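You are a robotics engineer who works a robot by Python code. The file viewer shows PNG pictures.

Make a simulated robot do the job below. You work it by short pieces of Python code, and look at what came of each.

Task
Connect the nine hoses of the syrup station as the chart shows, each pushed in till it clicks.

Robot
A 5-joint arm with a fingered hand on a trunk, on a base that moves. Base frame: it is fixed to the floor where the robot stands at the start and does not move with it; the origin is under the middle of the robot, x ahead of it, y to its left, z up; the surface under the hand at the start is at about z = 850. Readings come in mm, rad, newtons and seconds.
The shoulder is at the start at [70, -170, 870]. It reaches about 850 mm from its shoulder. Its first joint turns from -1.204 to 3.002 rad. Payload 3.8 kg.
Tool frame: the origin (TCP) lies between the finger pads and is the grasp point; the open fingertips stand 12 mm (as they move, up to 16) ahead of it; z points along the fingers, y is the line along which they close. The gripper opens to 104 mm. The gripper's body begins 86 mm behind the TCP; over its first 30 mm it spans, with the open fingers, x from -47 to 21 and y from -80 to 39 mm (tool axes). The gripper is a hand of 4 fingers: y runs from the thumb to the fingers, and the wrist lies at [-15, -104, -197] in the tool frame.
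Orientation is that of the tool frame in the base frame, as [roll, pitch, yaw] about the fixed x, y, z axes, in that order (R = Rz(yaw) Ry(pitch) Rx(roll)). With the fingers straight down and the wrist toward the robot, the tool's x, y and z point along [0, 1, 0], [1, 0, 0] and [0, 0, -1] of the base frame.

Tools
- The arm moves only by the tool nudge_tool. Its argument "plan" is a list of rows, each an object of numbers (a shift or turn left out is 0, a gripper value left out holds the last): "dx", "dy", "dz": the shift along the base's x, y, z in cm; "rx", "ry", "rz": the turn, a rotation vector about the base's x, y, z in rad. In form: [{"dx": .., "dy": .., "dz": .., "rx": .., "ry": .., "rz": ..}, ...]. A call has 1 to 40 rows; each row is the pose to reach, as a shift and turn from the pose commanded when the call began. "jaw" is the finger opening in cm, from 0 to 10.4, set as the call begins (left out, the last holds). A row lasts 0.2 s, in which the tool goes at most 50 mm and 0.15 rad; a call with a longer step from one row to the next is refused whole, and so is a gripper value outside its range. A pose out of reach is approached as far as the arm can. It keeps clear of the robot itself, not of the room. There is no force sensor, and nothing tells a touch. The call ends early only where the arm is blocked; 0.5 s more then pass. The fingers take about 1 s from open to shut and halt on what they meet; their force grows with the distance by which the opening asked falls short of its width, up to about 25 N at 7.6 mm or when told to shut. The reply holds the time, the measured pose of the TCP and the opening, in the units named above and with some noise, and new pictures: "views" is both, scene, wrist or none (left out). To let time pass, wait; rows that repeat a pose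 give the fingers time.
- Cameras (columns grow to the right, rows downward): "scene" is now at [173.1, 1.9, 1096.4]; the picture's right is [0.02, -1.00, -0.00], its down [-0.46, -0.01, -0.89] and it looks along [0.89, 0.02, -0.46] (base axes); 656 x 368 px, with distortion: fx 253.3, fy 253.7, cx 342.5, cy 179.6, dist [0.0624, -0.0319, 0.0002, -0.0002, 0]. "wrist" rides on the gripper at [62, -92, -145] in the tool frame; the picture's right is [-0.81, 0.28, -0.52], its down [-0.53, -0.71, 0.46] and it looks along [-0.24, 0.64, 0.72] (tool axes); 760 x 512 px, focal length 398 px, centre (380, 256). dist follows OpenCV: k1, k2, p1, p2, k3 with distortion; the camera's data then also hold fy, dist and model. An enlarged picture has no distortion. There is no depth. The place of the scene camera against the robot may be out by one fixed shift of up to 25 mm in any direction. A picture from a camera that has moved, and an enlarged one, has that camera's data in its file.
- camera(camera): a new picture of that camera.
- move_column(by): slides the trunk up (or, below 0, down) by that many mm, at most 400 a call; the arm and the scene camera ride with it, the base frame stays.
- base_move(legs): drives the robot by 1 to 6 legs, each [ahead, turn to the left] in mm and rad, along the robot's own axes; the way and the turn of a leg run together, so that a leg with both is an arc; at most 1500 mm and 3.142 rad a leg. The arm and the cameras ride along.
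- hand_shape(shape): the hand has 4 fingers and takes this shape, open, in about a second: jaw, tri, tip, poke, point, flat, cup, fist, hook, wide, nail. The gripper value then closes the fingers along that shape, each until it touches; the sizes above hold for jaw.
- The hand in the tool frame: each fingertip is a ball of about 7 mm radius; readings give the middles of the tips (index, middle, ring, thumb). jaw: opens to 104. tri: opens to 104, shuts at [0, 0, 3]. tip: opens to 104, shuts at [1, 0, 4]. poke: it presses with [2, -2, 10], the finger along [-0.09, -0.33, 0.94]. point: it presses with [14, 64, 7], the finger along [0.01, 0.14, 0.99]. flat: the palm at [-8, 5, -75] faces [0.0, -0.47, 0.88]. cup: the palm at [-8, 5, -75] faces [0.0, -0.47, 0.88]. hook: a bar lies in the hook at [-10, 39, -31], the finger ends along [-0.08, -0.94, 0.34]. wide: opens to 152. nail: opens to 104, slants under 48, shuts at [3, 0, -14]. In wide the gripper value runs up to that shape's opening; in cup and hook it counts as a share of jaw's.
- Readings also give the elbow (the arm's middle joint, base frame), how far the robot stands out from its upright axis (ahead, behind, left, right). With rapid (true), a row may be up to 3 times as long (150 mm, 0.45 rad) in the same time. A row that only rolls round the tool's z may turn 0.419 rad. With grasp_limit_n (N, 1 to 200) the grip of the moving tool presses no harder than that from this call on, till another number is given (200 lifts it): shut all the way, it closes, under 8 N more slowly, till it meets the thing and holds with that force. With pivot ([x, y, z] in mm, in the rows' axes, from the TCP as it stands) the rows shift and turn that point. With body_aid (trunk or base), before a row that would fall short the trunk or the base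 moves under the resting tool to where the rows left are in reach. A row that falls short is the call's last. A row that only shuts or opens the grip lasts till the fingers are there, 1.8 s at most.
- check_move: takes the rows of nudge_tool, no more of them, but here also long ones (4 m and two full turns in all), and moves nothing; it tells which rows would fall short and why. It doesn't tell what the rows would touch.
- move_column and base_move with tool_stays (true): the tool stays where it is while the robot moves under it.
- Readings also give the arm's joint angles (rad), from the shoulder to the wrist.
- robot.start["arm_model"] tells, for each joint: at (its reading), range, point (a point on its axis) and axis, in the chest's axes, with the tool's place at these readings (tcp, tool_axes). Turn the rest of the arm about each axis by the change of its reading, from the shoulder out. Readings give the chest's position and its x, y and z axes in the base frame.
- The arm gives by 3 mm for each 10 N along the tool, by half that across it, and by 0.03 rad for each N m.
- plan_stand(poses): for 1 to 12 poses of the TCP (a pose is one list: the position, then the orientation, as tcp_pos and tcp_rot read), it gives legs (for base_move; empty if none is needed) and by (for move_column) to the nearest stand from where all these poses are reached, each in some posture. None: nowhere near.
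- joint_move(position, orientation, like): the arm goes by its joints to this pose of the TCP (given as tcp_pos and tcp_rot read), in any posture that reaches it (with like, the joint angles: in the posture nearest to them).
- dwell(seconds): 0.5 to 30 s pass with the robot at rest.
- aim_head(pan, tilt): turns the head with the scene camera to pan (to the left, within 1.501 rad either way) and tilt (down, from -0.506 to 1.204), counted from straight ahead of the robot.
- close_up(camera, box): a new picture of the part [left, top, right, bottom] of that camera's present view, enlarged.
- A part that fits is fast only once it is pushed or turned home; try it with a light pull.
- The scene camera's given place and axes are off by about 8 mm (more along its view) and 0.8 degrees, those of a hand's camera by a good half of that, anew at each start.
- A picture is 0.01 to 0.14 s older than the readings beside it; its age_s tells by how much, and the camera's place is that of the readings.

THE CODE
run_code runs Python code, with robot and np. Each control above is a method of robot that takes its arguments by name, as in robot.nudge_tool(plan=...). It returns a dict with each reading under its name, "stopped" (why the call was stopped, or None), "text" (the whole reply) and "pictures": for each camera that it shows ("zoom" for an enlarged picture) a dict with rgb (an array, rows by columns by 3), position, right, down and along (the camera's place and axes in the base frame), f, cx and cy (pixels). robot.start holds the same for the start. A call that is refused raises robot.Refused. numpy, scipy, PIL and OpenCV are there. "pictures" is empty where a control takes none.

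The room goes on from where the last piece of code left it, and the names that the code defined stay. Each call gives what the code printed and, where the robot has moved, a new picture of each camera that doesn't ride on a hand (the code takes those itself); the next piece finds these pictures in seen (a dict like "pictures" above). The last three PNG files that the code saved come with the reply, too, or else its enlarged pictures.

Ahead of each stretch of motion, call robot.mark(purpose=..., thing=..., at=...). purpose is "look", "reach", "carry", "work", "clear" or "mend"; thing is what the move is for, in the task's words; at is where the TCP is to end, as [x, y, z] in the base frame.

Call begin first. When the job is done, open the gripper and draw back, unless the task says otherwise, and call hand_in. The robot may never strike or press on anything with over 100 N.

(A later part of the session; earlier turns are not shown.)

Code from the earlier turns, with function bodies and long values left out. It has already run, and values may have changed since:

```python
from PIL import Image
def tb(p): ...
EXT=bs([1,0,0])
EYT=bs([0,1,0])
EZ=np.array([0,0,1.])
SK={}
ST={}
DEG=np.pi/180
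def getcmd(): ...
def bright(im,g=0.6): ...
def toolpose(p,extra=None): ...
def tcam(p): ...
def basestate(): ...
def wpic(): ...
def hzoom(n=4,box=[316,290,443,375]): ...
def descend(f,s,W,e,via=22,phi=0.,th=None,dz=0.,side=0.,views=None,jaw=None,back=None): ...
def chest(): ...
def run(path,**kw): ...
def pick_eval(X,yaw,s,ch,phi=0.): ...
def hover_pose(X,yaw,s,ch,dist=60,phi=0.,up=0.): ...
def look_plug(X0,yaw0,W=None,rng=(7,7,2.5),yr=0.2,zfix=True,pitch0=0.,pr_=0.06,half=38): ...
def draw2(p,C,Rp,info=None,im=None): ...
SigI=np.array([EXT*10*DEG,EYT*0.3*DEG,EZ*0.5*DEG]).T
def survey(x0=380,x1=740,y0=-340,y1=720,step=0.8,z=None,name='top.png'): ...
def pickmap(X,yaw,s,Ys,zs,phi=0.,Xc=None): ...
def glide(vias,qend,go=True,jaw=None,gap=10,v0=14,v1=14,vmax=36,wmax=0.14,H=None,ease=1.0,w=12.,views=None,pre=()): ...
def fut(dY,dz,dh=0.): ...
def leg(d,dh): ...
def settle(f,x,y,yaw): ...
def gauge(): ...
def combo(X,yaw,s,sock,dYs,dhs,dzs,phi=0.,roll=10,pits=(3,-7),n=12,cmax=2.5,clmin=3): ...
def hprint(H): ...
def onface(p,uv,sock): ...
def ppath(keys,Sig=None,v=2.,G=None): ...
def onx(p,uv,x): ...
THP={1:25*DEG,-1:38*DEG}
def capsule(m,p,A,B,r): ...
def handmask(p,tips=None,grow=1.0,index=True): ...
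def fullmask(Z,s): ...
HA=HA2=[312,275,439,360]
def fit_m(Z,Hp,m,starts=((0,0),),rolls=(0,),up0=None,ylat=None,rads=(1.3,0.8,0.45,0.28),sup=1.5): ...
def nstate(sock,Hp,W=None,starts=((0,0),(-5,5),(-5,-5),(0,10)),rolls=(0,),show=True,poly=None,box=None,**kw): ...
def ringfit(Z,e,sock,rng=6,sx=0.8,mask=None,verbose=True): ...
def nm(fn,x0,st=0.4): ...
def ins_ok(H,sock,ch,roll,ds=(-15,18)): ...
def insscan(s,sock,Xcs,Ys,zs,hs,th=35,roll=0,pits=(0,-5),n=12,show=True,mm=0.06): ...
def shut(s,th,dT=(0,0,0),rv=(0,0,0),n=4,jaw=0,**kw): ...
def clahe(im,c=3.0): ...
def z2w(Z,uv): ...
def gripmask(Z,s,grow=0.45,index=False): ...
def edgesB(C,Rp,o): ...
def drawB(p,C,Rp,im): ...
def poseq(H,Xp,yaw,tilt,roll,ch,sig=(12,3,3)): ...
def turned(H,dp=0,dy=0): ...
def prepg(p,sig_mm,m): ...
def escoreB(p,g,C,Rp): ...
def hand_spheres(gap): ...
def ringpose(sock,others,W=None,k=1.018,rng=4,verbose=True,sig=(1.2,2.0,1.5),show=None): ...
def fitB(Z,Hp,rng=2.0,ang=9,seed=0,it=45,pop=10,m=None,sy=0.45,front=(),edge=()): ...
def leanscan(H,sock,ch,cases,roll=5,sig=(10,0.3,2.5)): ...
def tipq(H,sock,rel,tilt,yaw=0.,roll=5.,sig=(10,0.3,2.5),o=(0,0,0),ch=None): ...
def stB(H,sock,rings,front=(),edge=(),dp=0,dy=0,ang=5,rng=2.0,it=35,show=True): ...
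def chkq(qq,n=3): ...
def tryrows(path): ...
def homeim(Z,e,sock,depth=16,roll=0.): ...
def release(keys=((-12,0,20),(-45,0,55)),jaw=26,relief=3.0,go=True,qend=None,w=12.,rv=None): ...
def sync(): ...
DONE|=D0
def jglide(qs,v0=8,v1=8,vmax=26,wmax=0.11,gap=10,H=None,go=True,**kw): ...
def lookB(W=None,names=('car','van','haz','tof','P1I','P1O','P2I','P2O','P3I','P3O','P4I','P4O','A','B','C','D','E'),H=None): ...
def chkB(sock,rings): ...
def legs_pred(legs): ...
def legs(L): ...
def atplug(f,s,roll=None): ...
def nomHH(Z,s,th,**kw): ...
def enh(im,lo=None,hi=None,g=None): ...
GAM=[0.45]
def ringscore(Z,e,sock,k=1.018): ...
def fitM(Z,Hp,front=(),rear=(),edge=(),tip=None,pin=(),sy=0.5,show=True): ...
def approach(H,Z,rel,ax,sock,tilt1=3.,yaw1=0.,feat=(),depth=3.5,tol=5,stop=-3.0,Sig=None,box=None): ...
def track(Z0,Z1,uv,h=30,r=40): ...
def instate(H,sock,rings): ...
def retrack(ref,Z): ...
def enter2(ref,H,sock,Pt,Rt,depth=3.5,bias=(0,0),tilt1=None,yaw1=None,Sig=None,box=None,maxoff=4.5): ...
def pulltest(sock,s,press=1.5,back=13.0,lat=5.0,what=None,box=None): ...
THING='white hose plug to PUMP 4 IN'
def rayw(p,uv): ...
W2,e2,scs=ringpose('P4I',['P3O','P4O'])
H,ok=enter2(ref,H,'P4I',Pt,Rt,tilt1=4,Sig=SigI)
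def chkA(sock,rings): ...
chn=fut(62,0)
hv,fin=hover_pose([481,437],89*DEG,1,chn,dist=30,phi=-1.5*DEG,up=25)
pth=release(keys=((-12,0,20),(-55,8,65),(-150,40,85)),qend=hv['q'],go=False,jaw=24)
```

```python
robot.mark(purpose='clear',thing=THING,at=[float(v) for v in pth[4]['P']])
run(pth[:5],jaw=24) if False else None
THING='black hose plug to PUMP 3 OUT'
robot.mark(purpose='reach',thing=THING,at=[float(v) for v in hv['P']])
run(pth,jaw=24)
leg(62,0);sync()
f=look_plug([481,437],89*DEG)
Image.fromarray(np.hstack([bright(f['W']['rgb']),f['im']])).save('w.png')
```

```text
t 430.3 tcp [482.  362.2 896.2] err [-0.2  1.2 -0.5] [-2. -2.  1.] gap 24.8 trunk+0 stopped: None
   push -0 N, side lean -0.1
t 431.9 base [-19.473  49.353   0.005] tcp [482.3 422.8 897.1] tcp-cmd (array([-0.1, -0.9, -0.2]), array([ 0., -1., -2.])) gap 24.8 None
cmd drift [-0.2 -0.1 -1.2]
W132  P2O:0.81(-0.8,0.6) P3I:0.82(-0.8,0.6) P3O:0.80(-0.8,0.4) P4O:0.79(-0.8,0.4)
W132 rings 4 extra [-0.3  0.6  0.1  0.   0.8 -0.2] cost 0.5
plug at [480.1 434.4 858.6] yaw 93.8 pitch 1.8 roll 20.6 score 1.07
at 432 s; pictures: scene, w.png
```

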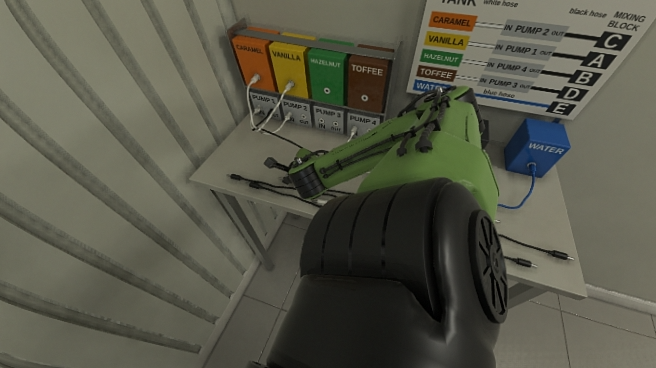

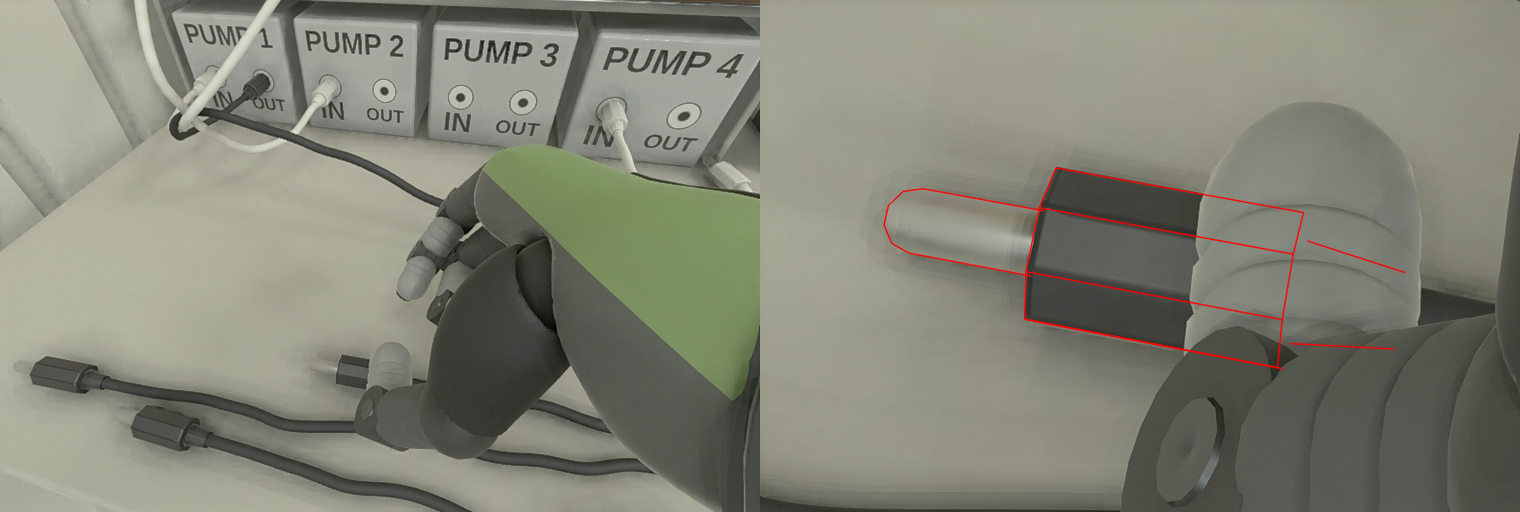

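```python
settle(f,480.1,434.4,93.8*DEG);GAM[0]=0.5
robot.mark(purpose='reach',thing=THING,at=[float(v) for v in f['C']])
th,r=descend(f,1,f['W'],f['e'],via=18,phi=-1.5*DEG,th=31*DEG,dz=0.6,side=0,jaw=24)
W,e=atplug(f,1)
```

```text
theta 29.4 dev [1.6 0.3 0.1] off [ 0.9 -1.2  0.5] q [-0.48  0.97  1.89 -1.12  2.28]
rows 5 min clear (4.5, 'thDist', 'table') min margin 0.38
t 433.3 tcp [477.3 433.1 847. ] err [-3.6 -1.6  2.1] [3. 1. 4.] gap 24.8 trunk+0 stopped: None
   push 7 N, side lean -1.3
W133  P2O:0.82(-1.4,-0.6) P3I:0.83(-1.2,-0.6) P3O:0.81(-1.0,-0.6)
W133 rings 3 extra [-0.2 -0.6 -0.2 -0.8  1.4  0.7] cost 0.4
tips rel plug (along,left,z): [[-8.6, -19.1, 2.0], [-8.6, 18.8, 4.9]]
tips [[1.3, 20.3, -14.3], [3.4, -17.5, -17.4]] gap 24.8
at 433 s; pictures: scene, w.png
```

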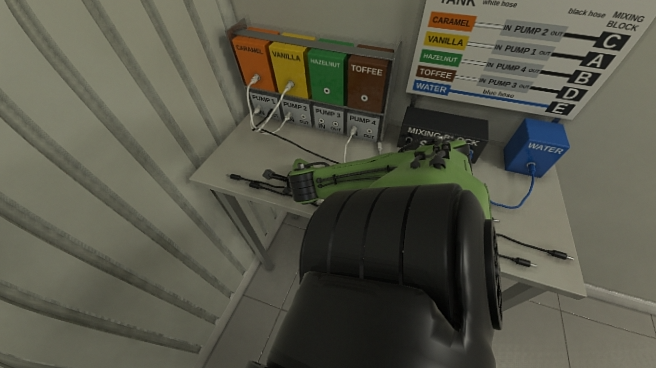

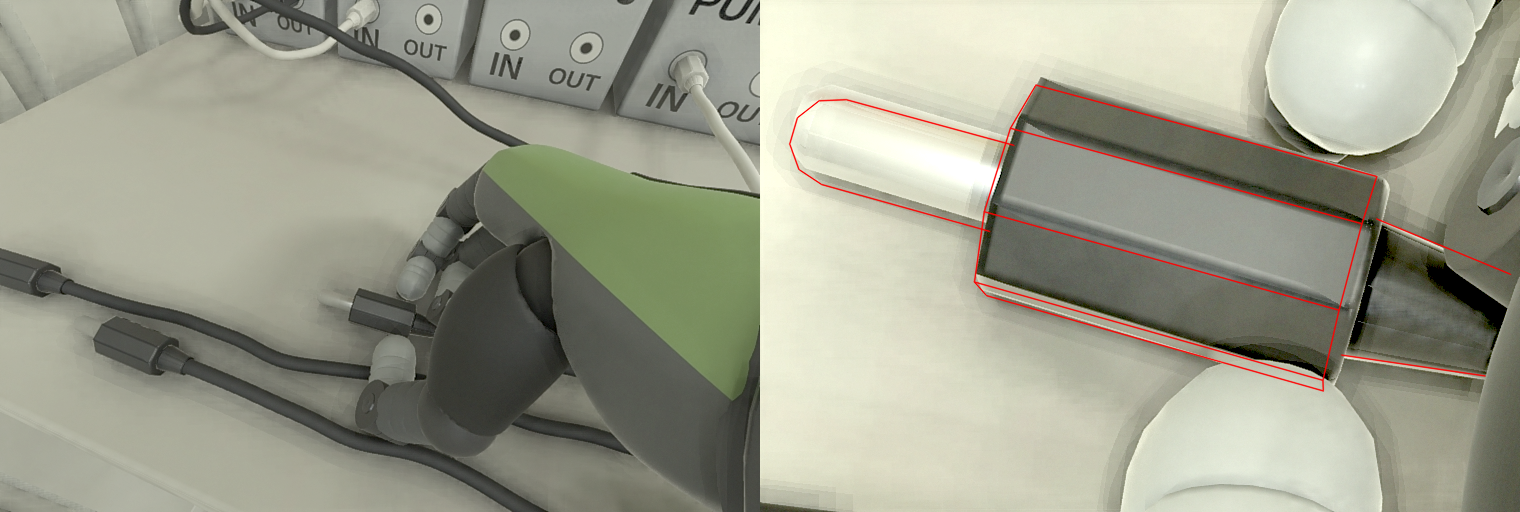

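```python
Z=shut(1,th,dT=(0.5,1.5,0.2),n=3,jaw=16)
W,e=atplug(f,1)
```

```text
u [ 0.3  0.  -0. ]
t 434.4 tcp [477.5 434.9 847.2] err [-3.8 -1.4  2.1] [-1. -1.  1.] gap 12.9 trunk+0 stopped: None
   push 8 N, side lean -0.9
tips [[3.2, 11.4, -13.6], [3.3, -13.5, -16.8]] gap 12.9
W134  P2O:0.81(0.8,-0.4) P3I:0.82(0.8,-0.4) P3O:0.80(0.8,-0.4)
W134 rings 3 extra [-0.2 -0.4 -1.5 -0.4 -0.2  0.3] cost 0.5
tips rel plug (along,left,z): [[-3.7, -10.2, 1.9], [-5.2, 14.7, 4.2]]
tips [[3.2, 11.4, -13.6], [3.3, -13.5, -16.8]] gap 12.9
at 434 s; pictures: scene, w.png
```

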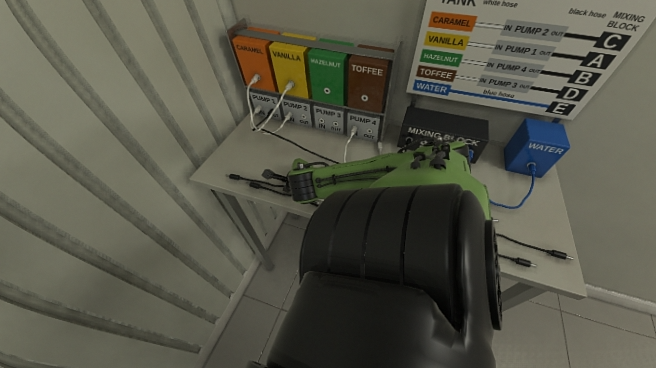

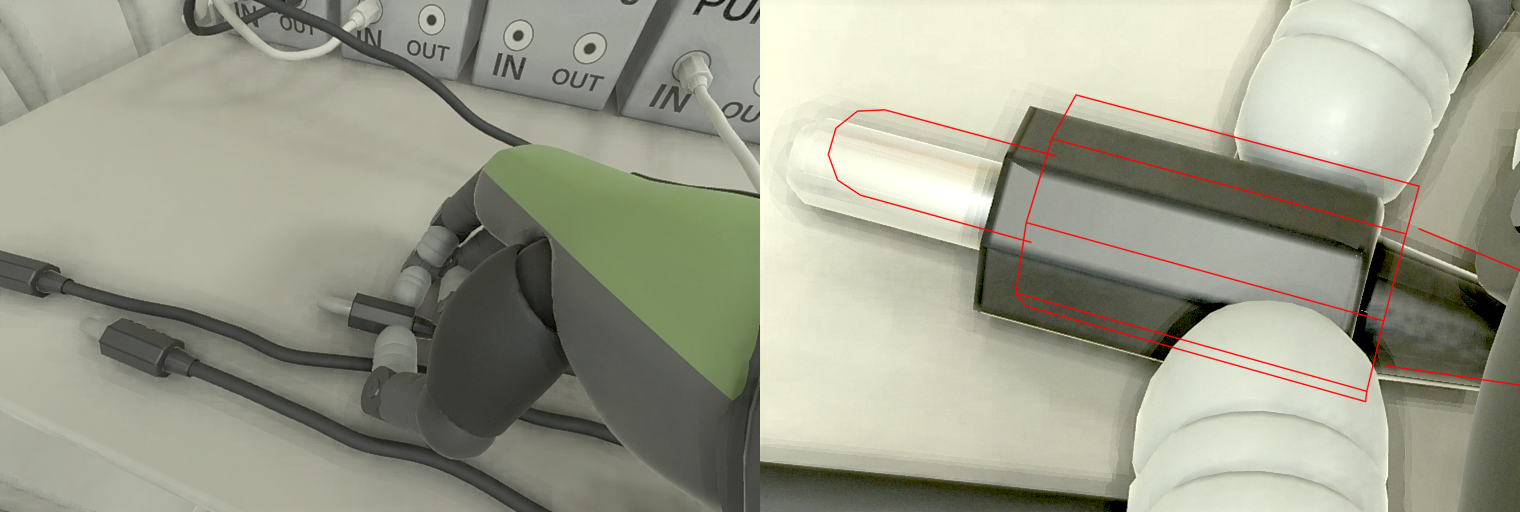

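```python
SgP=np.array([EXT*4*DEG,EYT*0.5*DEG,EZ*1.5*DEG]).T
robot.mark(purpose='mend',thing=THING,at=[float(v) for v in ST['P']+9*EXT])
run(ppath([((0,0,3.6),(0,0,0),4),((6,0,3.8),(0,0,0),6)],Sig=SgP))
run(ppath([((0,0,-1),(0,0,0),1),((0,0,-4.3),(0,0,0),2)],Sig=SgP),jaw=21)
f=look_plug([486.5,437],93.8*DEG,rng=(5,5,1.5),yr=0.15)
settle(f,*f['X'][:2],f['yaw'])
W,e=atplug(f,1)
```

```text
rows 3 u [ 0.29 -0.05 -0.01] q [-0.5   1.01  1.89 -1.09  2.34] (8.5, 'thDist', 'table')
t 435.6 tcp [487.3 436.7 850.3] err [-0.1  0.1  1.3] [-3. -1.  4.] gap 11.6 trunk+0 stopped: None
   push -1 N, side lean 0.1
rows 4 u [-0.18  0.03  0.01] q [-0.49  0.98  1.87 -1.09  2.3 ] (4.4, 'thDist', 'table')
t 436.9 tcp [485.6 436.5 845.3] err [-1.8  0.   0.7] [2. 4. 3.] gap 22.5 trunk+0 stopped: None
   push 2 N, side lean -0.5
W135  P2O:0.80(0.4,-0.2) P3I:0.82(0.2,0.0) P3O:0.80(0.2,-0.2)
W135 rings 3 extra [-0.6  0.2 -2.4  0.3  0.6  0.1] cost 0.7
plug at [489.  438.1 858.8] yaw 88.9 pitch 2.5 roll 26.3 score 1.12
W136  P2O:0.80(0.4,-0.2) P3I:0.82(0.2,0.0) P3O:0.80(0.2,-0.2)
W136 rings 3 extra [-0.6  0.2 -2.4  0.3  0.6  0.1] cost 0.7
tips rel plug (along,left,z): [[-6.4, -15.8, 1.1], [-10.2, 19.2, 2.8]]
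tips [[3.1, 18.4, -14.3], [3.8, -16.8, -16.6]] gap 22.5
at 437 s; pictures: scene, w.png
```

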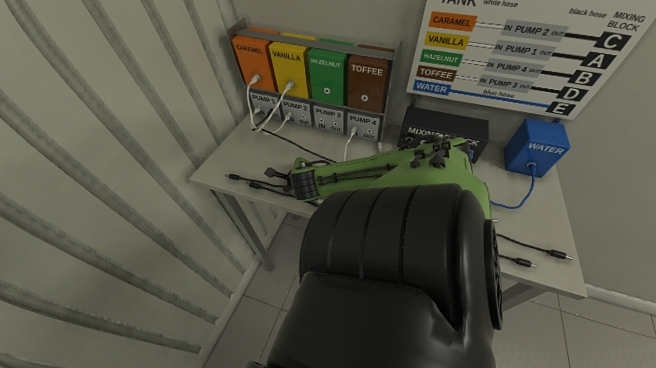

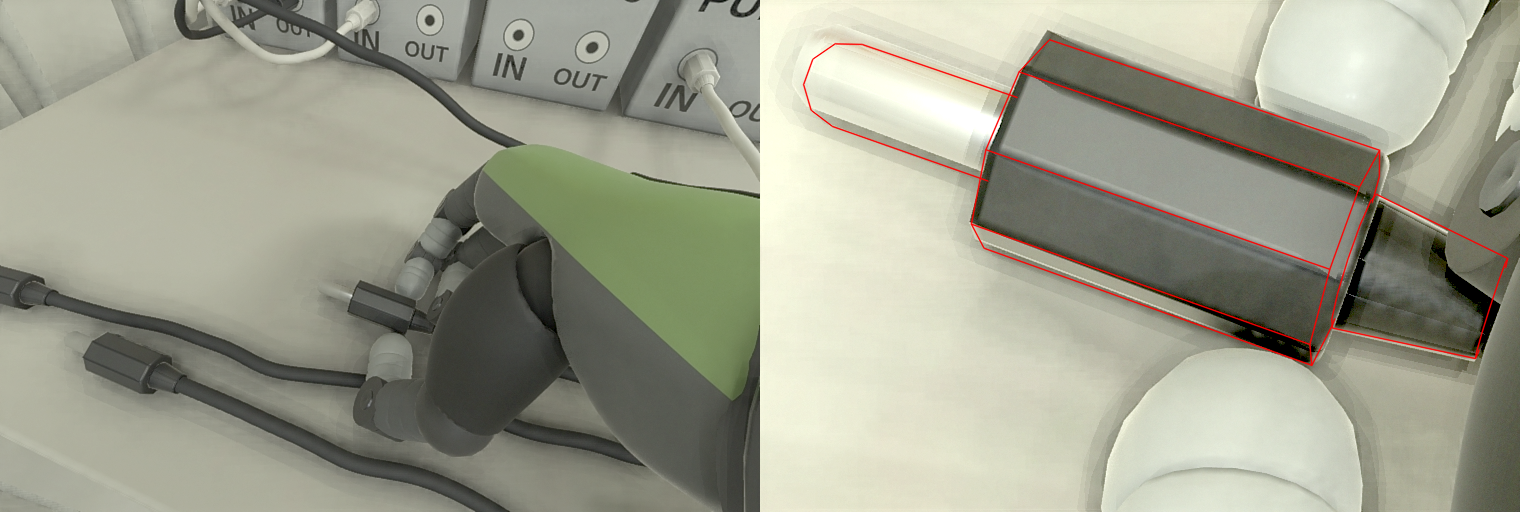

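```python
robot.mark(purpose='reach',thing=THING,at=[float(v) for v in ST['P']+3*EXT])
run(ppath([((1.8,1.2,1.0),(0,0,-2),3),((3.0,2.0,-0.9),(0,0,-3.5),2)],Sig=SgP))
Z=shut(1,th,dT=(0,0,-0.2))
Image.fromarray(np.hstack([bright(wpic()['rgb']),enh(Z['rgb'])])).save('w.png')
```

```text
rows 3 u [-0.09  0.02  0.01] q [-0.44  0.94  1.86 -1.15  2.28] (3.5, 'thDist', 'table')
t 438.1 tcp [487.2 436.9 844.5] err [-3.5 -1.3  0.8] [2. 3. 4.] gap 22.7 trunk+0 stopped: None
   push 10 N, side lean -1.8
u [ 0.1  0.  -0. ]
t 439.4 tcp [488.7 438.1 843. ] err [-2.  -0.1 -0.5] [-0.  0.  1.] gap 9.7 trunk+0 stopped: None
   push 6 N, side lean -0.5
tips [[3.0, 10.1, -13.1], [4.5, -13.5, -15.7]] gap 9.7
at 439 s; pictures: scene, w.png
```

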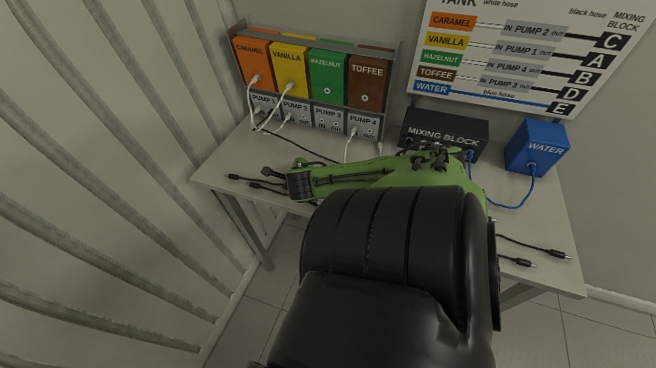

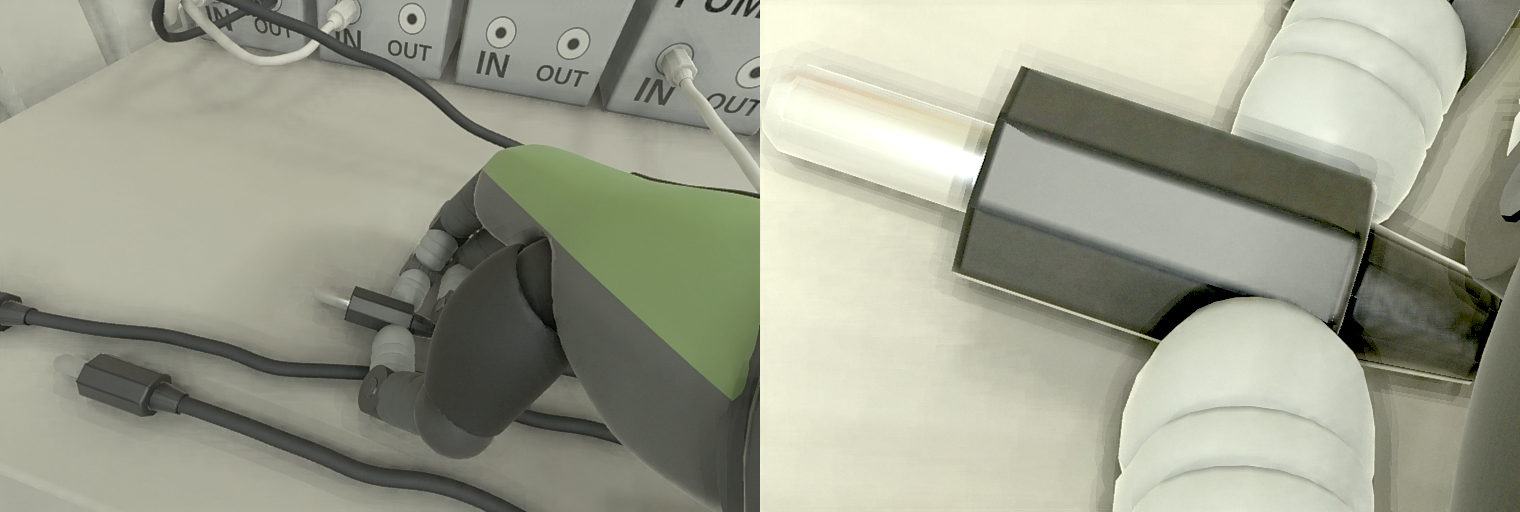

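```python
H=fitM(Z,nomHH(Z,1,th),front=[(263,67),(242,120),(210,203),(192,271)],edge=[(400,110),(520,149),(280,302),(380,336)],pin=[(80,74),(200,114),(60,162),(170,198)])
Image.fromarray(H['im']).save('w.png')
Hn=turned(H,-6,0);hprint(Hn)
q=tipq(Hn,'P3O',(-14,0,1.5),6,roll=3,o=(0.5,-1.5,0.3))
p1=glide([(490,432,885),(520,420,935),(585,390,950),(645,372,922)],q['q'],go=False,H=Hn,v0=8,v1=6,vmax=28,wmax=0.11);print(tryrows(p1))
```

```text
cost [np.float64(6.2), np.float64(6.2), np.float64(6.2), np.float64(6.9)] tip sd [0.34 0.49 0.72]
in hand: along,side,up [ 8.53 -0.05  2.15] pitch,yaw,roll [-6.7  0.5 -5.5] merit 10.0 tip [37.6 -1.5 -1. ]
tips rel. plug (along, side, up): index [ -7.6 -11.3  -2.1] thumb [-7.1 12.3  0.8]
in hand: along,side,up [ 8.26 -0.05  3.03] pitch,yaw,roll [-12.7   0.5  -5.6] merit 0.0 tip [38.8 -1.5 -4.8]
tip (-14, 0, 1.5) roll -0 tilt 6.0 yaw -0.1 theta 23 [ 0.6   0.84  0.58 -1.74  2.6 ] m 0.26 (27.0, 'idxPIP', 'bootP4I')
rows 20 min clear (24.5, 'thDist', 'table') min margin 0.06
   [489. 433. 862.] [-0.44  0.95  1.88 -1.18  2.3 ] [-0.    0.97  0.23] [ 1.   -0.01  0.03]
   [494. 431. 900.] [-0.38  0.97  1.97 -1.44  2.37] [0.14 0.96 0.24] [ 0.98 -0.17  0.07]
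   [513. 423. 930.] [-0.29  0.97  1.97 -1.67  2.41] [0.32 0.91 0.25] [ 0.92 -0.37  0.12]
   [534. 414. 941.] [-0.18  0.93  1.9  -1.84  2.43] [0.5  0.83 0.24] [ 0.83 -0.55  0.14]
   [563. 400. 948.] [-0.09  0.93  1.79 -1.95  2.46] [0.65 0.73 0.23] [ 0.7  -0.69  0.17]
   [607. 383. 944.] [-0.03  0.94  1.61 -1.95  2.54] [0.76 0.59 0.27] [ 0.55 -0.81  0.19]
   [634. 375. 929.] [ 0.11  0.9   1.36 -1.95  2.56] [0.87 0.42 0.25] [ 0.38 -0.91  0.16]
   [649. 373. 919.] [ 0.3   0.86  1.09 -1.95  2.55] [0.95 0.24 0.17] [ 0.21 -0.97  0.12]
   [653. 372. 917.] [ 0.51  0.84  0.81 -1.95  2.53] [1.   0.07 0.06] [ 0.05 -0.99  0.1 ]
   [673. 371. 898.] [ 0.58  0.84  0.63 -1.79  2.59] [1.   0.01 0.09] [-0.   -1.    0.02]
   [678. 370. 892.] [ 0.6   0.84  0.58 -1.74  2.6 ] [ 0.99 -0.    0.1 ] [-0.01 -1.    0.  ]
every row is in reach
at 439 s; pictures: scene, w.png
```

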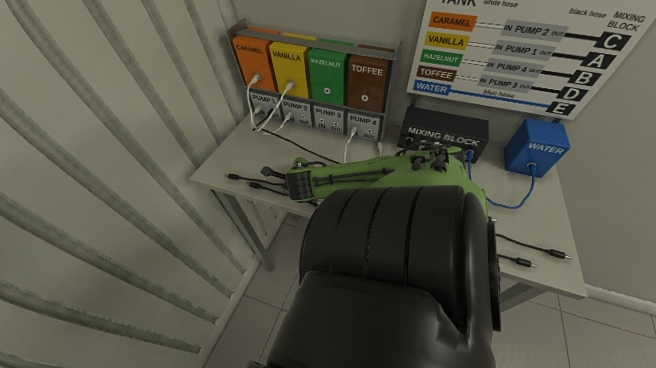

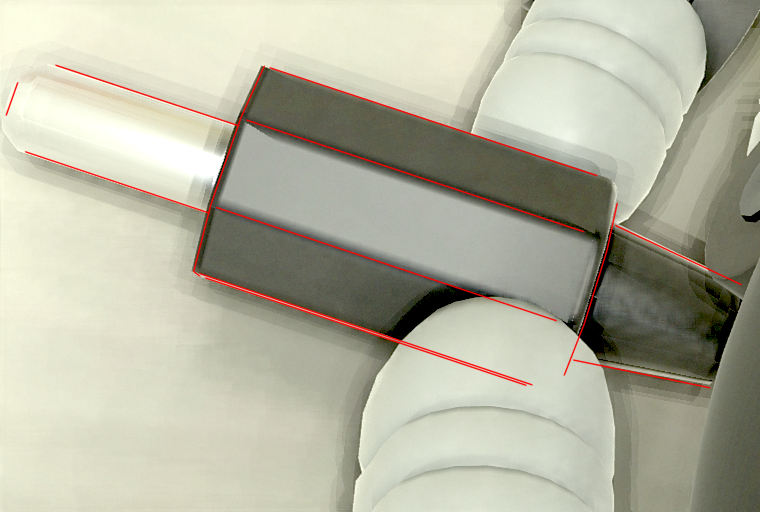

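```python
p1=glide([(490,432,885),(518,421,933),(580,392,948),(640,373,925)],q['q'],go=False,H=Hn,v0=8,v1=6,vmax=26,wmax=0.10)
robot.mark(purpose='carry',thing=THING,at=[float(v) for v in q['P']])
run(p1);gauge()
HA3=[302,268,439,360]
Z=hzoom(1,HA3);W=wpic()
Image.fromarray(np.hstack([bright(W['rgb']),enh(Z['rgb'])])).save('w.png')
```

```text
rows 21 min clear (25.0, 'thDist', 'table') min margin 0.06
   [489. 433. 862.] [-0.44  0.95  1.88 -1.18  2.3 ] [-0.    0.97  0.23] [ 1.   -0.01  0.03]
   [493. 431. 899.] [-0.39  0.97  1.97 -1.43  2.37] [0.14 0.96 0.24] [ 0.98 -0.17  0.07]
   [511. 424. 927.] [-0.3   0.97  1.98 -1.65  2.41] [0.31 0.92 0.25] [ 0.93 -0.35  0.12]
   [531. 416. 938.] [-0.2   0.93  1.91 -1.81  2.43] [0.47 0.85 0.24] [ 0.84 -0.52  0.13]
   [552. 405. 944.] [-0.09  0.91  1.81 -1.94  2.44] [0.63 0.75 0.22] [ 0.73 -0.67  0.15]
   [595. 387. 946.] [-0.06  0.94  1.66 -1.95  2.52] [0.73 0.63 0.26] [ 0.6  -0.78  0.19]
   [625. 377. 933.] [ 0.06  0.91  1.45 -1.95  2.55] [0.84 0.48 0.26] [ 0.44 -0.88  0.17]
   [644. 373. 922.] [ 0.22  0.87  1.2  -1.95  2.56] [0.93 0.31 0.21] [ 0.28 -0.95  0.14]
   [651. 373. 918.] [ 0.41  0.85  0.94 -1.95  2.54] [0.98 0.15 0.12] [ 0.13 -0.99  0.11]
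   [664. 371. 906.] [ 0.55  0.84  0.7  -1.86  2.56] [1.   0.03 0.08] [ 0.02 -1.    0.06]
   [676. 370. 894.] [ 0.59  0.84  0.6  -1.76  2.6 ] [0.99 0.   0.1 ] [-0.01 -1.    0.01]
t 444.1 tcp [681.3 369.1 877.6] err [ 0.  -0.  -0.2] [-1.  1.  6.] gap 8.7 trunk+0 stopped: None
   push -1 N, side lean -0.0
tips [[4.0, 10.7, -12.6], [2.6, -14.7, -15.4]] gap 8.7
at 445 s; pictures: scene, w.png
```

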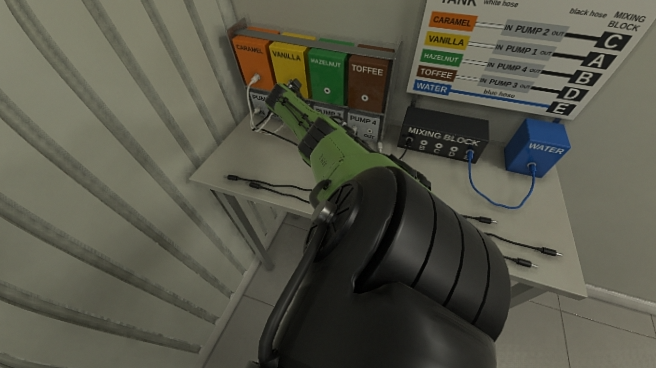

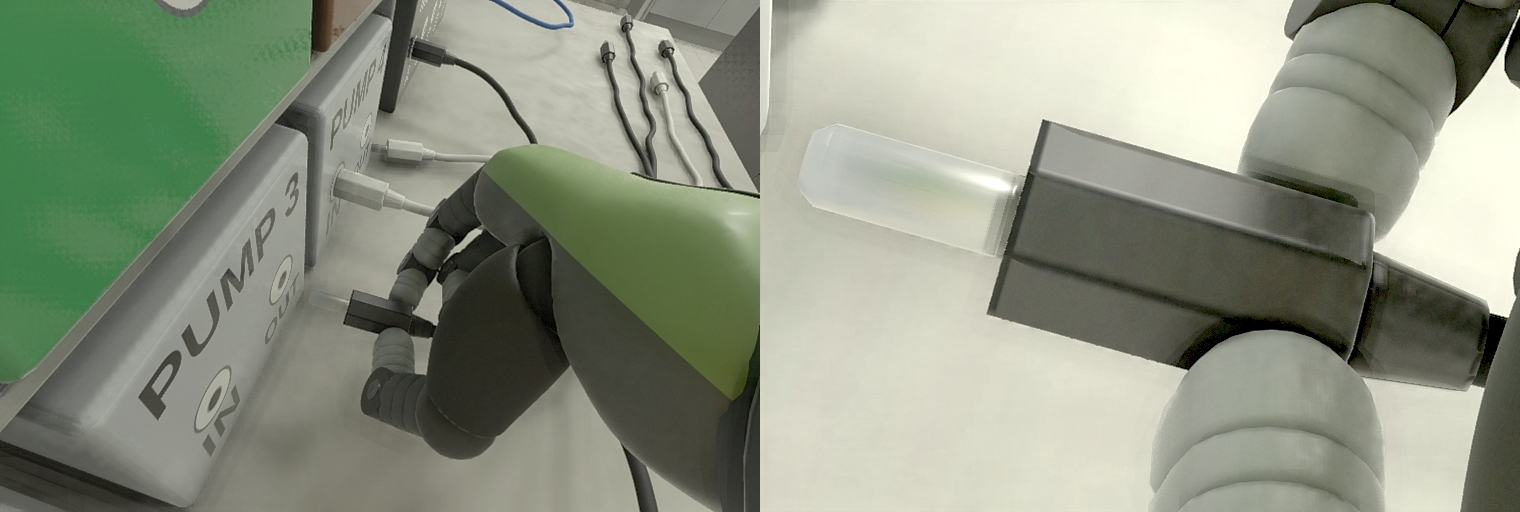

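```python
ref=dict(Z=Z,front=[(283,120),(270,171),(246,255),(228,313)],edge=[(380,146),(460,168),(300,334),(400,362),(450,298),(550,322)],pin=[(100,131),(230,168),(80,216),(210,249)])
H=fitM(Z,Hn,front=ref['front'],edge=ref['edge'],pin=ref['pin'],rear=[(612,212),(607,262)])
W,e,scs=ringpose('P3O',['P3I','P4O'])
Pt,Rt=toolpose(W,e);print('tip',tb(Pt+Rt@H['tip']-SK['P3O']).round(1),'axis',(np.arcsin(tb(Rt@H['e'])[1:])/DEG).round(1),'tool-cmd',tb(Pt-getcmd()[0]).round(1))
im=H['im']
s=nstate('P3O',H,starts=((0,0),(-4,0),(4,0)),box=HA3,show=False)
Image.fromarray(np.hstack([im,draw2(tcam(s['Z']),s['H']['C'],s['H']['R'],s['H']['info'],im=enh(s['Z']['rgb']))])).save('w.png')
```

```text
cost [np.float64(51.7), np.float64(51.7), np.float64(51.7), np.float64(51.7)] tip sd [0.31 0.46 0.67]
in hand: along,side,up [8.82 1.05 1.94] pitch,yaw,roll [-8.   5.6 -3.9] merit 10.0 tip [37.8 -5.1 -1.4]
tips rel. plug (along, side, up): index [ -8.  -12.4  -1.7] thumb [-7.8 13.2  0.1]
ring offset [-0.1   0.07 -0.52] {'P3O': 0.34, 'P3I': 0.34, 'P4O': 0.15}
tip [-14.2   2.5  -1.5] axis [5.4 1.1] tool-cmd [-0.3 -2.9  0.9]
merits [np.float64(11.9), np.float64(11.8), np.float64(9.5)]
in hand: along,side,up [9.19 1.23 2.06] pitch,yaw,roll [-10.4   5.8  -6.4] merit 11.9 tip [38.6 -5.4 -2.4]
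tips rel. plug (along, side, up): index [ -8.5 -12.5  -1.4] thumb [-8.2 13.1  0.4]
tip rel socket [-13.7   2.5  -1. ] yaw 5.5 tilt 3.6 tool-cmd [-0.1 -3.1  0. ] rings ['P3O', 'P3I', 'P4O'] extra [-0.5 -0.8 -2.1  0.3 -0.3 -0.4]
at 445 s; pictures: w.png
```

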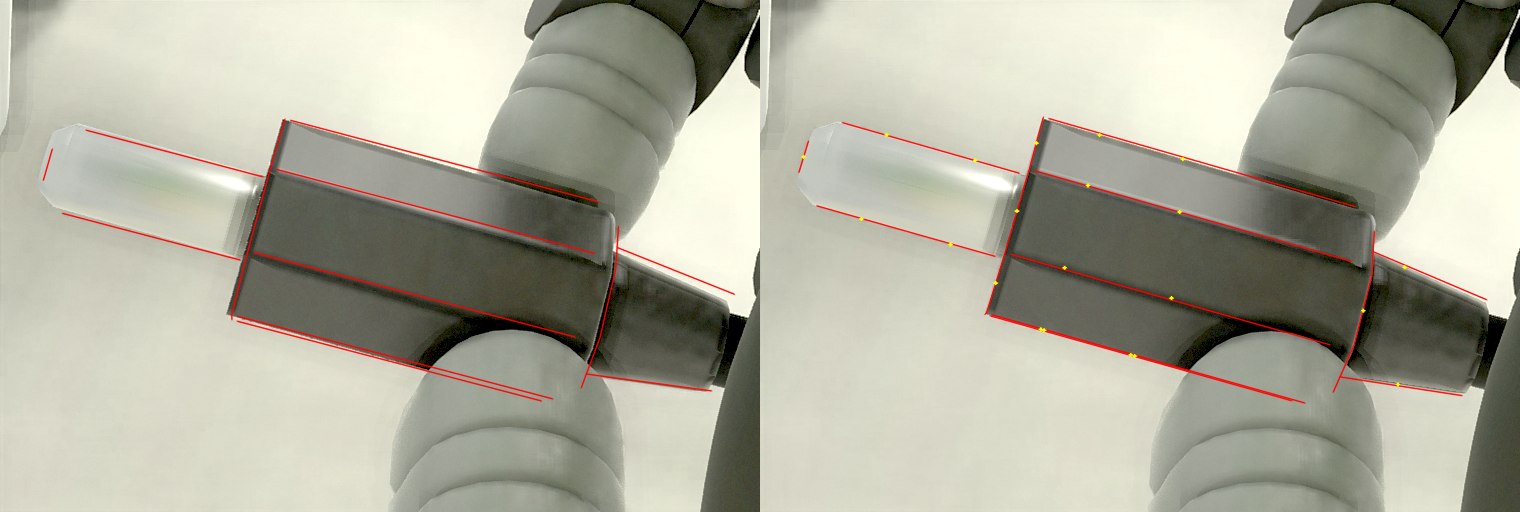

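```python
H=s['H'];dT=np.array([-4.5,0,0.2])-s['rel'];rv=(0,s['tilt']-5,1-s['yaw'])
run(ppath([(dT*[0.6,1,1],rv,4.5),(dT,rv,3.0)],G=H['tip'],Sig=SigI));gauge()
s=nstate('P3O',H,starts=((0,0),(-4,0),(4,0)),box=HA3)
W2,e2,scs=ringpose('P3O',['P3I']);Pt,Rt=toolpose(W2,e2);print(tb(Pt+Rt@s['H']['tip']-SK['P3O']).round(1))
```

```text
Traceback (most recent call last):
  File "code382", line 2, in <module>
    run(ppath([(dT*[0.6,1,1],rv,4.5),(dT,rv,3.0)],G=H['tip'],Sig=SigI));gauge()
        ~~~~~^^^^^^^^^^^^^^^^^^^^^^^^^^^^^^^^^^^^^^^^^^^^^^^^^^^^^^^^^
  File "code231", line 8, in ppath
    path+=retime(dense,vmax=vv,wmax=0.05,ease=False);prev=(dT,rv)
          ~~~~~~^^^^^^^^^^^^^^^^^^^^^^^^^^^^^^^^^^^^
  File "code23", line 26, in retime
    ds=[max(np.linalg.norm(b['P']-a['P'])/b.get('v',vmax),np.linalg.norm(Ro.from_matrix(b['R']@a['R'].T).as_rotvec())/wmax,np.abs(b['q']-a['q']).max()/0.16) for a,b in zip(dense,dense[1:])]
                           ~^^^^^
TypeError: 'NoneType' object is not subscriptable
at 445 s; pictures: none, as the robot has not moved
```

```python
for tl,yw in ((5,5),(7,4),(8,3),(8,1),(10,2)):
    for d in (-4,4,16):
        tipq(H,'P3O',(d,0,0),tl,yaw=yw,roll=4,sig=(10,0.3,0.3),o=(0,-3,0))
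    print()
```

```text
tip (-4, 0, 0) roll 1 tilt 5.0 yaw 5.0 theta 24 [ 0.6   0.85  0.56 -1.7   2.61] m 0.30 (22.4, 'cam', 'rack')
tip (4, 0, 0) roll 2 tilt 5.0 yaw 5.0 theta 24 [ 0.63  0.86  0.51 -1.66  2.59] m 0.35 (14.3, 'cam', 'rack')
tip (16, 0, 0) roll 5 tilt 5.0 yaw 5.0 theta 24 [ 0.68  0.88  0.43 -1.58  2.57] m 0.39 (2.0, 'cam', 'rack')

tip (-4, 0, 0) roll 2 tilt 7.0 yaw 4.0 theta 26 [ 0.58  0.85  0.59 -1.7   2.65] m 0.31 (23.1, 'idxPIP', 'bootP4I')
tip (4, 0, 0) roll 3 tilt 7.0 yaw 4.0 theta 26 [ 0.61  0.86  0.54 -1.66  2.64] m 0.35 (17.8, 'cam', 'rack')
tip (16, 0, 0) roll 5 tilt 7.0 yaw 4.0 theta 26 [ 0.66  0.87  0.46 -1.58  2.62] m 0.38 (5.8, 'cam', 'rack')

tip (-4, 0, 0) roll 2 tilt 8.0 yaw 3.0 theta 27 [ 0.58  0.85  0.59 -1.7   2.68] m 0.31 (22.7, 'idxPIP', 'bootP4I')
tip (4, 0, 0) roll 3 tilt 8.0 yaw 3.0 theta 27 [ 0.61  0.86  0.54 -1.65  2.67] m 0.33 (19.0, 'cam', 'rack')
tip (16, 0, 0) roll 6 tilt 8.0 yaw 3.0 theta 27 [ 0.66  0.87  0.46 -1.58  2.65] m 0.35 (7.1, 'cam', 'rack')

tip (-4, 0, 0) roll 3 tilt 8.0 yaw 1.0 theta 27 [ 0.61  0.85  0.55 -1.69  2.7 ] m 0.30 (23.3, 'idxPIP', 'bootP4I')
tip (4, 0, 0) roll 5 tilt 8.0 yaw 1.0 theta 27 [ 0.64  0.86  0.5  -1.64  2.69] m 0.31 (16.4, 'cam', 'rack')
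none

tip (-4, 0, 0) roll 3 tilt 10.0 yaw 2.0 theta 29 [ 0.56  0.84  0.61 -1.69  2.73] m 0.28 (21.8, 'idxPIP', 'bootP4I')
tip (4, 0, 0) roll 4 tilt 10.0 yaw 2.0 theta 29 [ 0.59  0.85  0.57 -1.65  2.71] m 0.29 (20.9, 'idxPIP', 'bootP4I')
tip (16, 0, 0) roll 6 tilt 10.0 yaw 2.0 theta 29 [ 0.63  0.87  0.49 -1.58  2.7 ] m 0.31 (10.9, 'cam', 'rack')
at 445 s; pictures: none, as the robot has not moved
```

```python
dT=np.array([-4.5,0,0.2])-s['rel'];rv=(0,s['tilt']-6,4-s['yaw'])
run(ppath([(dT*[0.6,1,1],rv,4.5),(dT,rv,3.0)],G=H['tip'],Sig=SigI));gauge()
s=nstate('P3O',H,starts=((0,0),(-4,0),(4,0)),box=HA3)
W2,e2,scs=ringpose('P3O',['P3I']);Pt,Rt=toolpose(W2,e2);print(tb(Pt+Rt@s['H']['tip']-SK['P3O']).round(1))
```

```text
rows 4 u [0.19 0.   0.01] q [ 0.6   0.85  0.56 -1.7   2.65] (23.6, 'cam', 'rack')
t 446.4 tcp [690.  368.7 876.6] err [-1.1  0.6 -0.8] [-2.  3.  0.] gap 8.6 trunk+0 stopped: None
   push -2 N, side lean 0.1
tips [[2.8, 11.1, -13.1], [2.6, -14.7, -15.4]] gap 8.6
merits [np.float64(12.9), np.float64(12.8), np.float64(12.8)]
in hand: along,side,up [9.34 0.8  1.95] pitch,yaw,roll [-10.6   3.2  -7.5] merit 12.9 tip [38.8 -3.7 -2.3]
tips rel. plug (along, side, up): index [ -9.3 -12.7  -1.2] thumb [-8.8 13.1  0.6]
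tip rel socket [-5.1 -1.5  1.2] yaw 1.0 tilt 6.3 tool-cmd [-0.9 -2.7  1.1] rings ['P3I'] extra [-1.1  0.3 -0.3 -0.1 -1.8 -0.9]
ring offset [-0.27  1.97  0.97] {'P3O': 0.31, 'P3I': 0.34}
[-5.  -1.5  1. ]
at 447 s; pictures: scene, w.png
```

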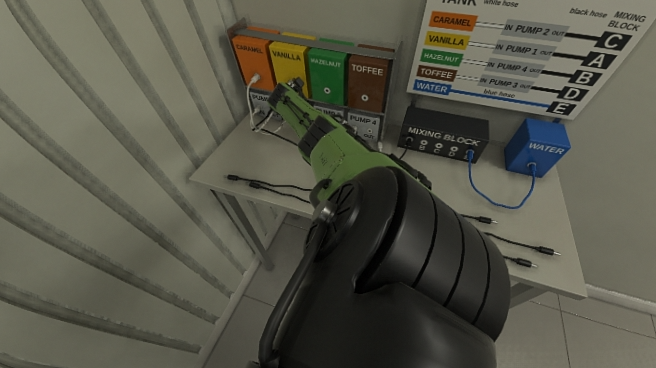

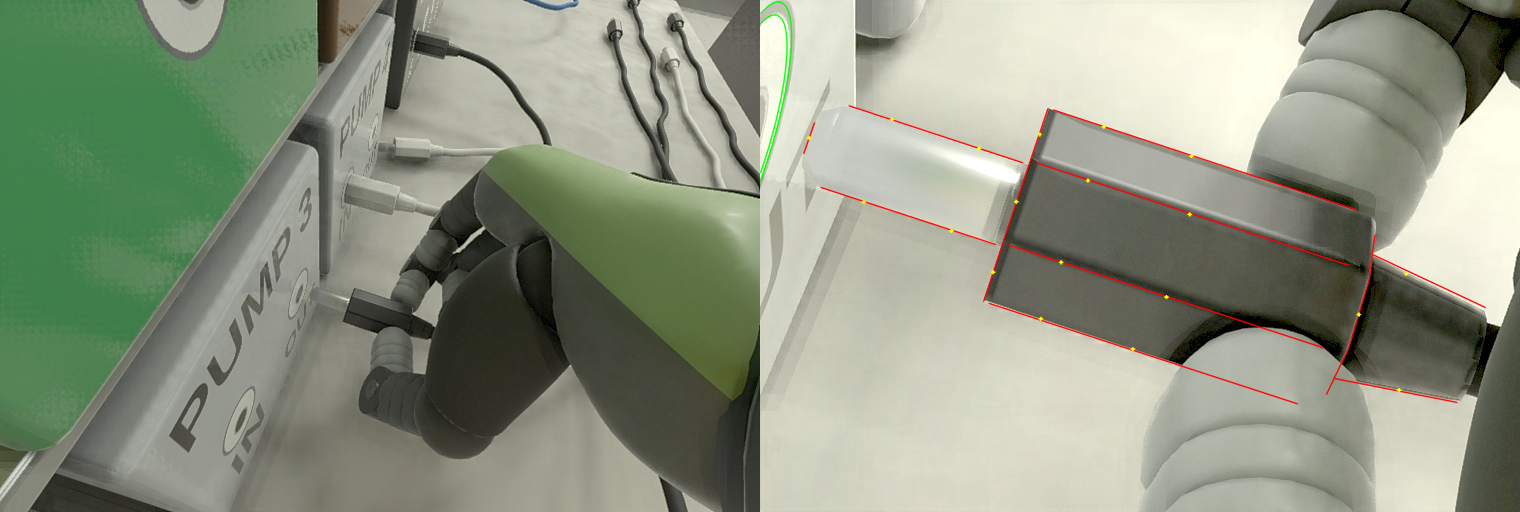

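```python
H=s['H'];ref=dict(Z=s['Z'],front=[(288,109),(272,158),(244,243),(225,300)],edge=[(380,138),(460,164),(300,325),(390,355)],pin=[(120,115),(230,151),(80,194),(210,235)])
H,ok=enter2(ref,H,'P3O',Pt,Rt,Sig=SigI,box=HA3,bias=(0,0.3))
HA0=HA;HA=HA3
Z,W,e=instate(H,'P3O',['P3I'])
```

```text
tip [-5.  -1.5  1. ] axis [1.  6.3]
rows 4 u [ 0.18 -0.    0.01] q [ 0.64  0.86  0.5  -1.64  2.64] (15.1, 'cam', 'rack')
t 447.9 tcp [698.8 370.6 878.1] err [-0.9  0.5  1.5] [-5.  1.  4.] gap 8.6 trunk+0 stopped: None
   push 3 N, side lean -0.0
tips [[2.8, 11.1, -13.1], [2.6, -14.7, -15.4]] gap 8.6
lean [-0.4  -0.02]
ring offset [-0.67  0.36 -0.05] {'P3I': 0.35}
tip [3.6 0.3 1.3] axis [1.1 6.3] GP [-34.7  -0.7  -3.1] tool-cmd [-0.7 -2.6  2. ] theta 25
at 448 s; pictures: scene, w.png
```

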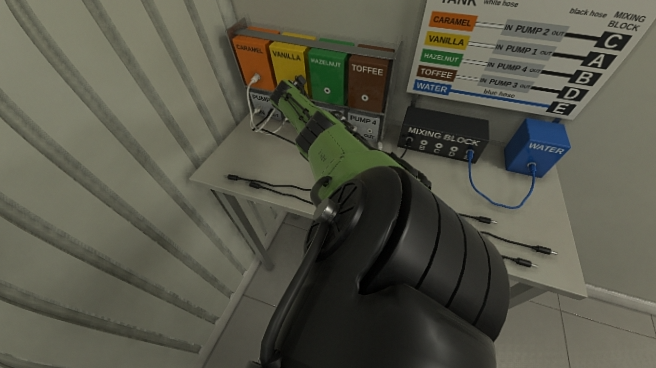

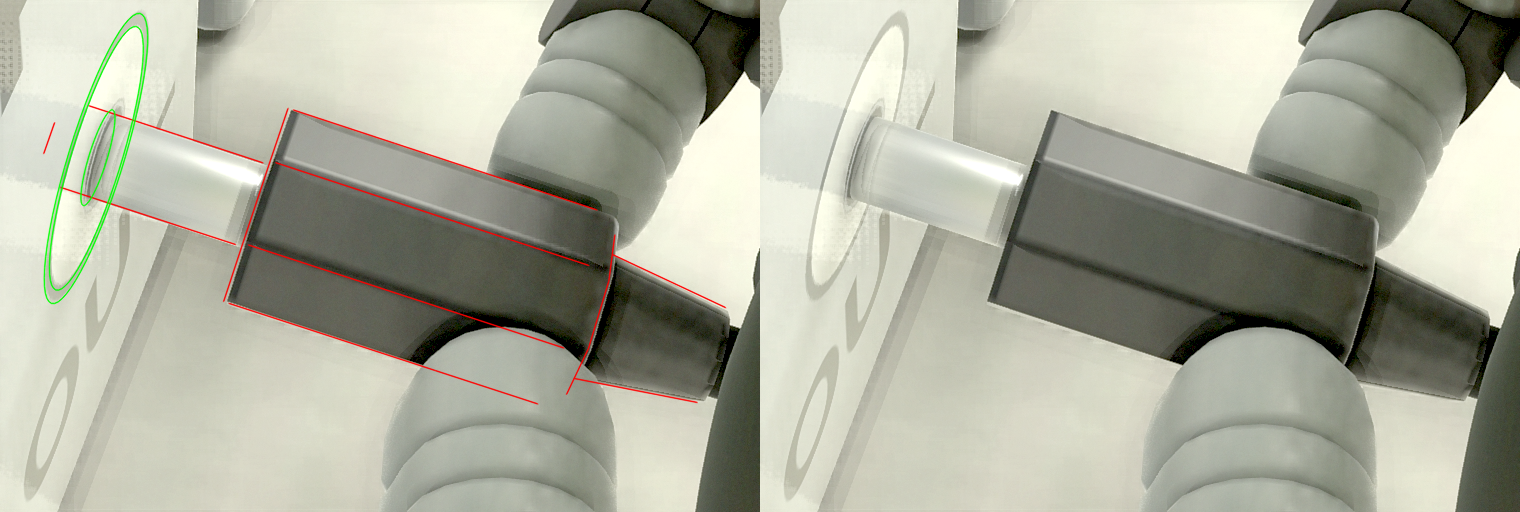

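```python
pp=ppath([((1.5,0.2,2.4),(0,-1.5,0),2.5),((10,-0.3,2.8),(0,-4,0.5),3),((20.5,-1.0,2.8),(0,-5.5,1),2.5)],Sig=SigI)
run(pp);gauge()
W,e=chkA('P3O',['P3I'])
```

```text
rows 11 u [0.27 0.   0.01] q [ 0.59  0.87  0.54 -1.56  2.7 ] (7.1, 'thDist', 'rack')
t 450.6 tcp [713.  372.1 879.7] err [-8.5  2.2 -0.2] [-6. -1. -4.] gap 8.7 trunk+0 stopped: None
   push 26 N, side lean -0.3
tips [[2.8, 11.1, -13.1], [0.5, -12.5, -16.0]] gap 8.7
ring offset [-0.94  0.24 -0.16] {'P3I': 0.35}
GP [-21.8  -0.4  -1.3] tool-cmd [-8.3 -1.3  1. ]
at 451 s; pictures: scene, w.png
```

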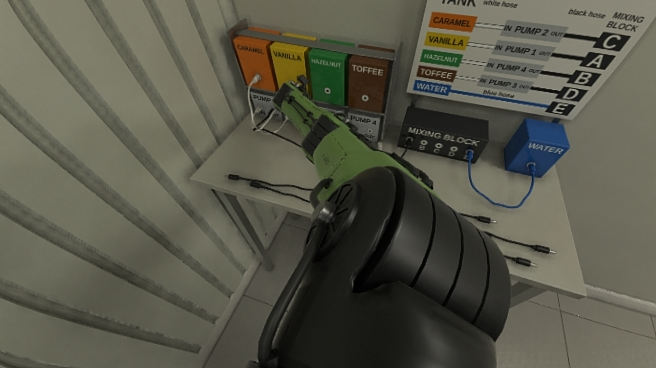

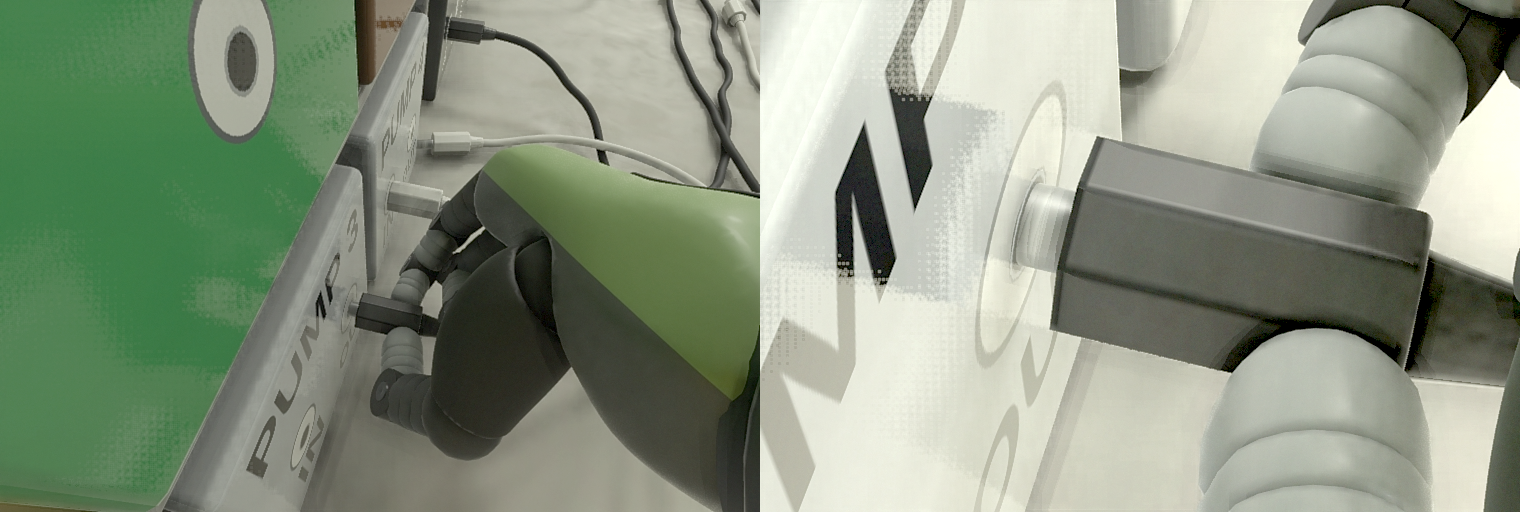

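```python
run(ppath([((-0.5,-0.4,1.0),(0,0,0),1.0),((0,-0.6,1.6),(0,0,0),1.0)],Sig=SigI));gauge()
W,e=chkA('P3O',['P3I'])
```

```text
rows 3 u [-0. -0. -0.] q [ 0.59  0.88  0.54 -1.57  2.7 ] (7.1, 'thDist', 'rack')
t 451.4 tcp [716.5 370.1 880.6] err [-5.   0.8 -0.9] [-5.  3. -2.] gap 8.8 trunk+0 stopped: None
   push 18 N, side lean 0.1
tips [[2.8, 11.1, -13.1], [0.5, -12.5, -16.0]] gap 8.8
ring offset [ 0.14  1.11 -0.54] {'P3I': 0.33}
GP [-18.4  -0.5  -0.9] tool-cmd [-4.9 -0.8 -0.2]
at 451 s; pictures: scene, w.png
```

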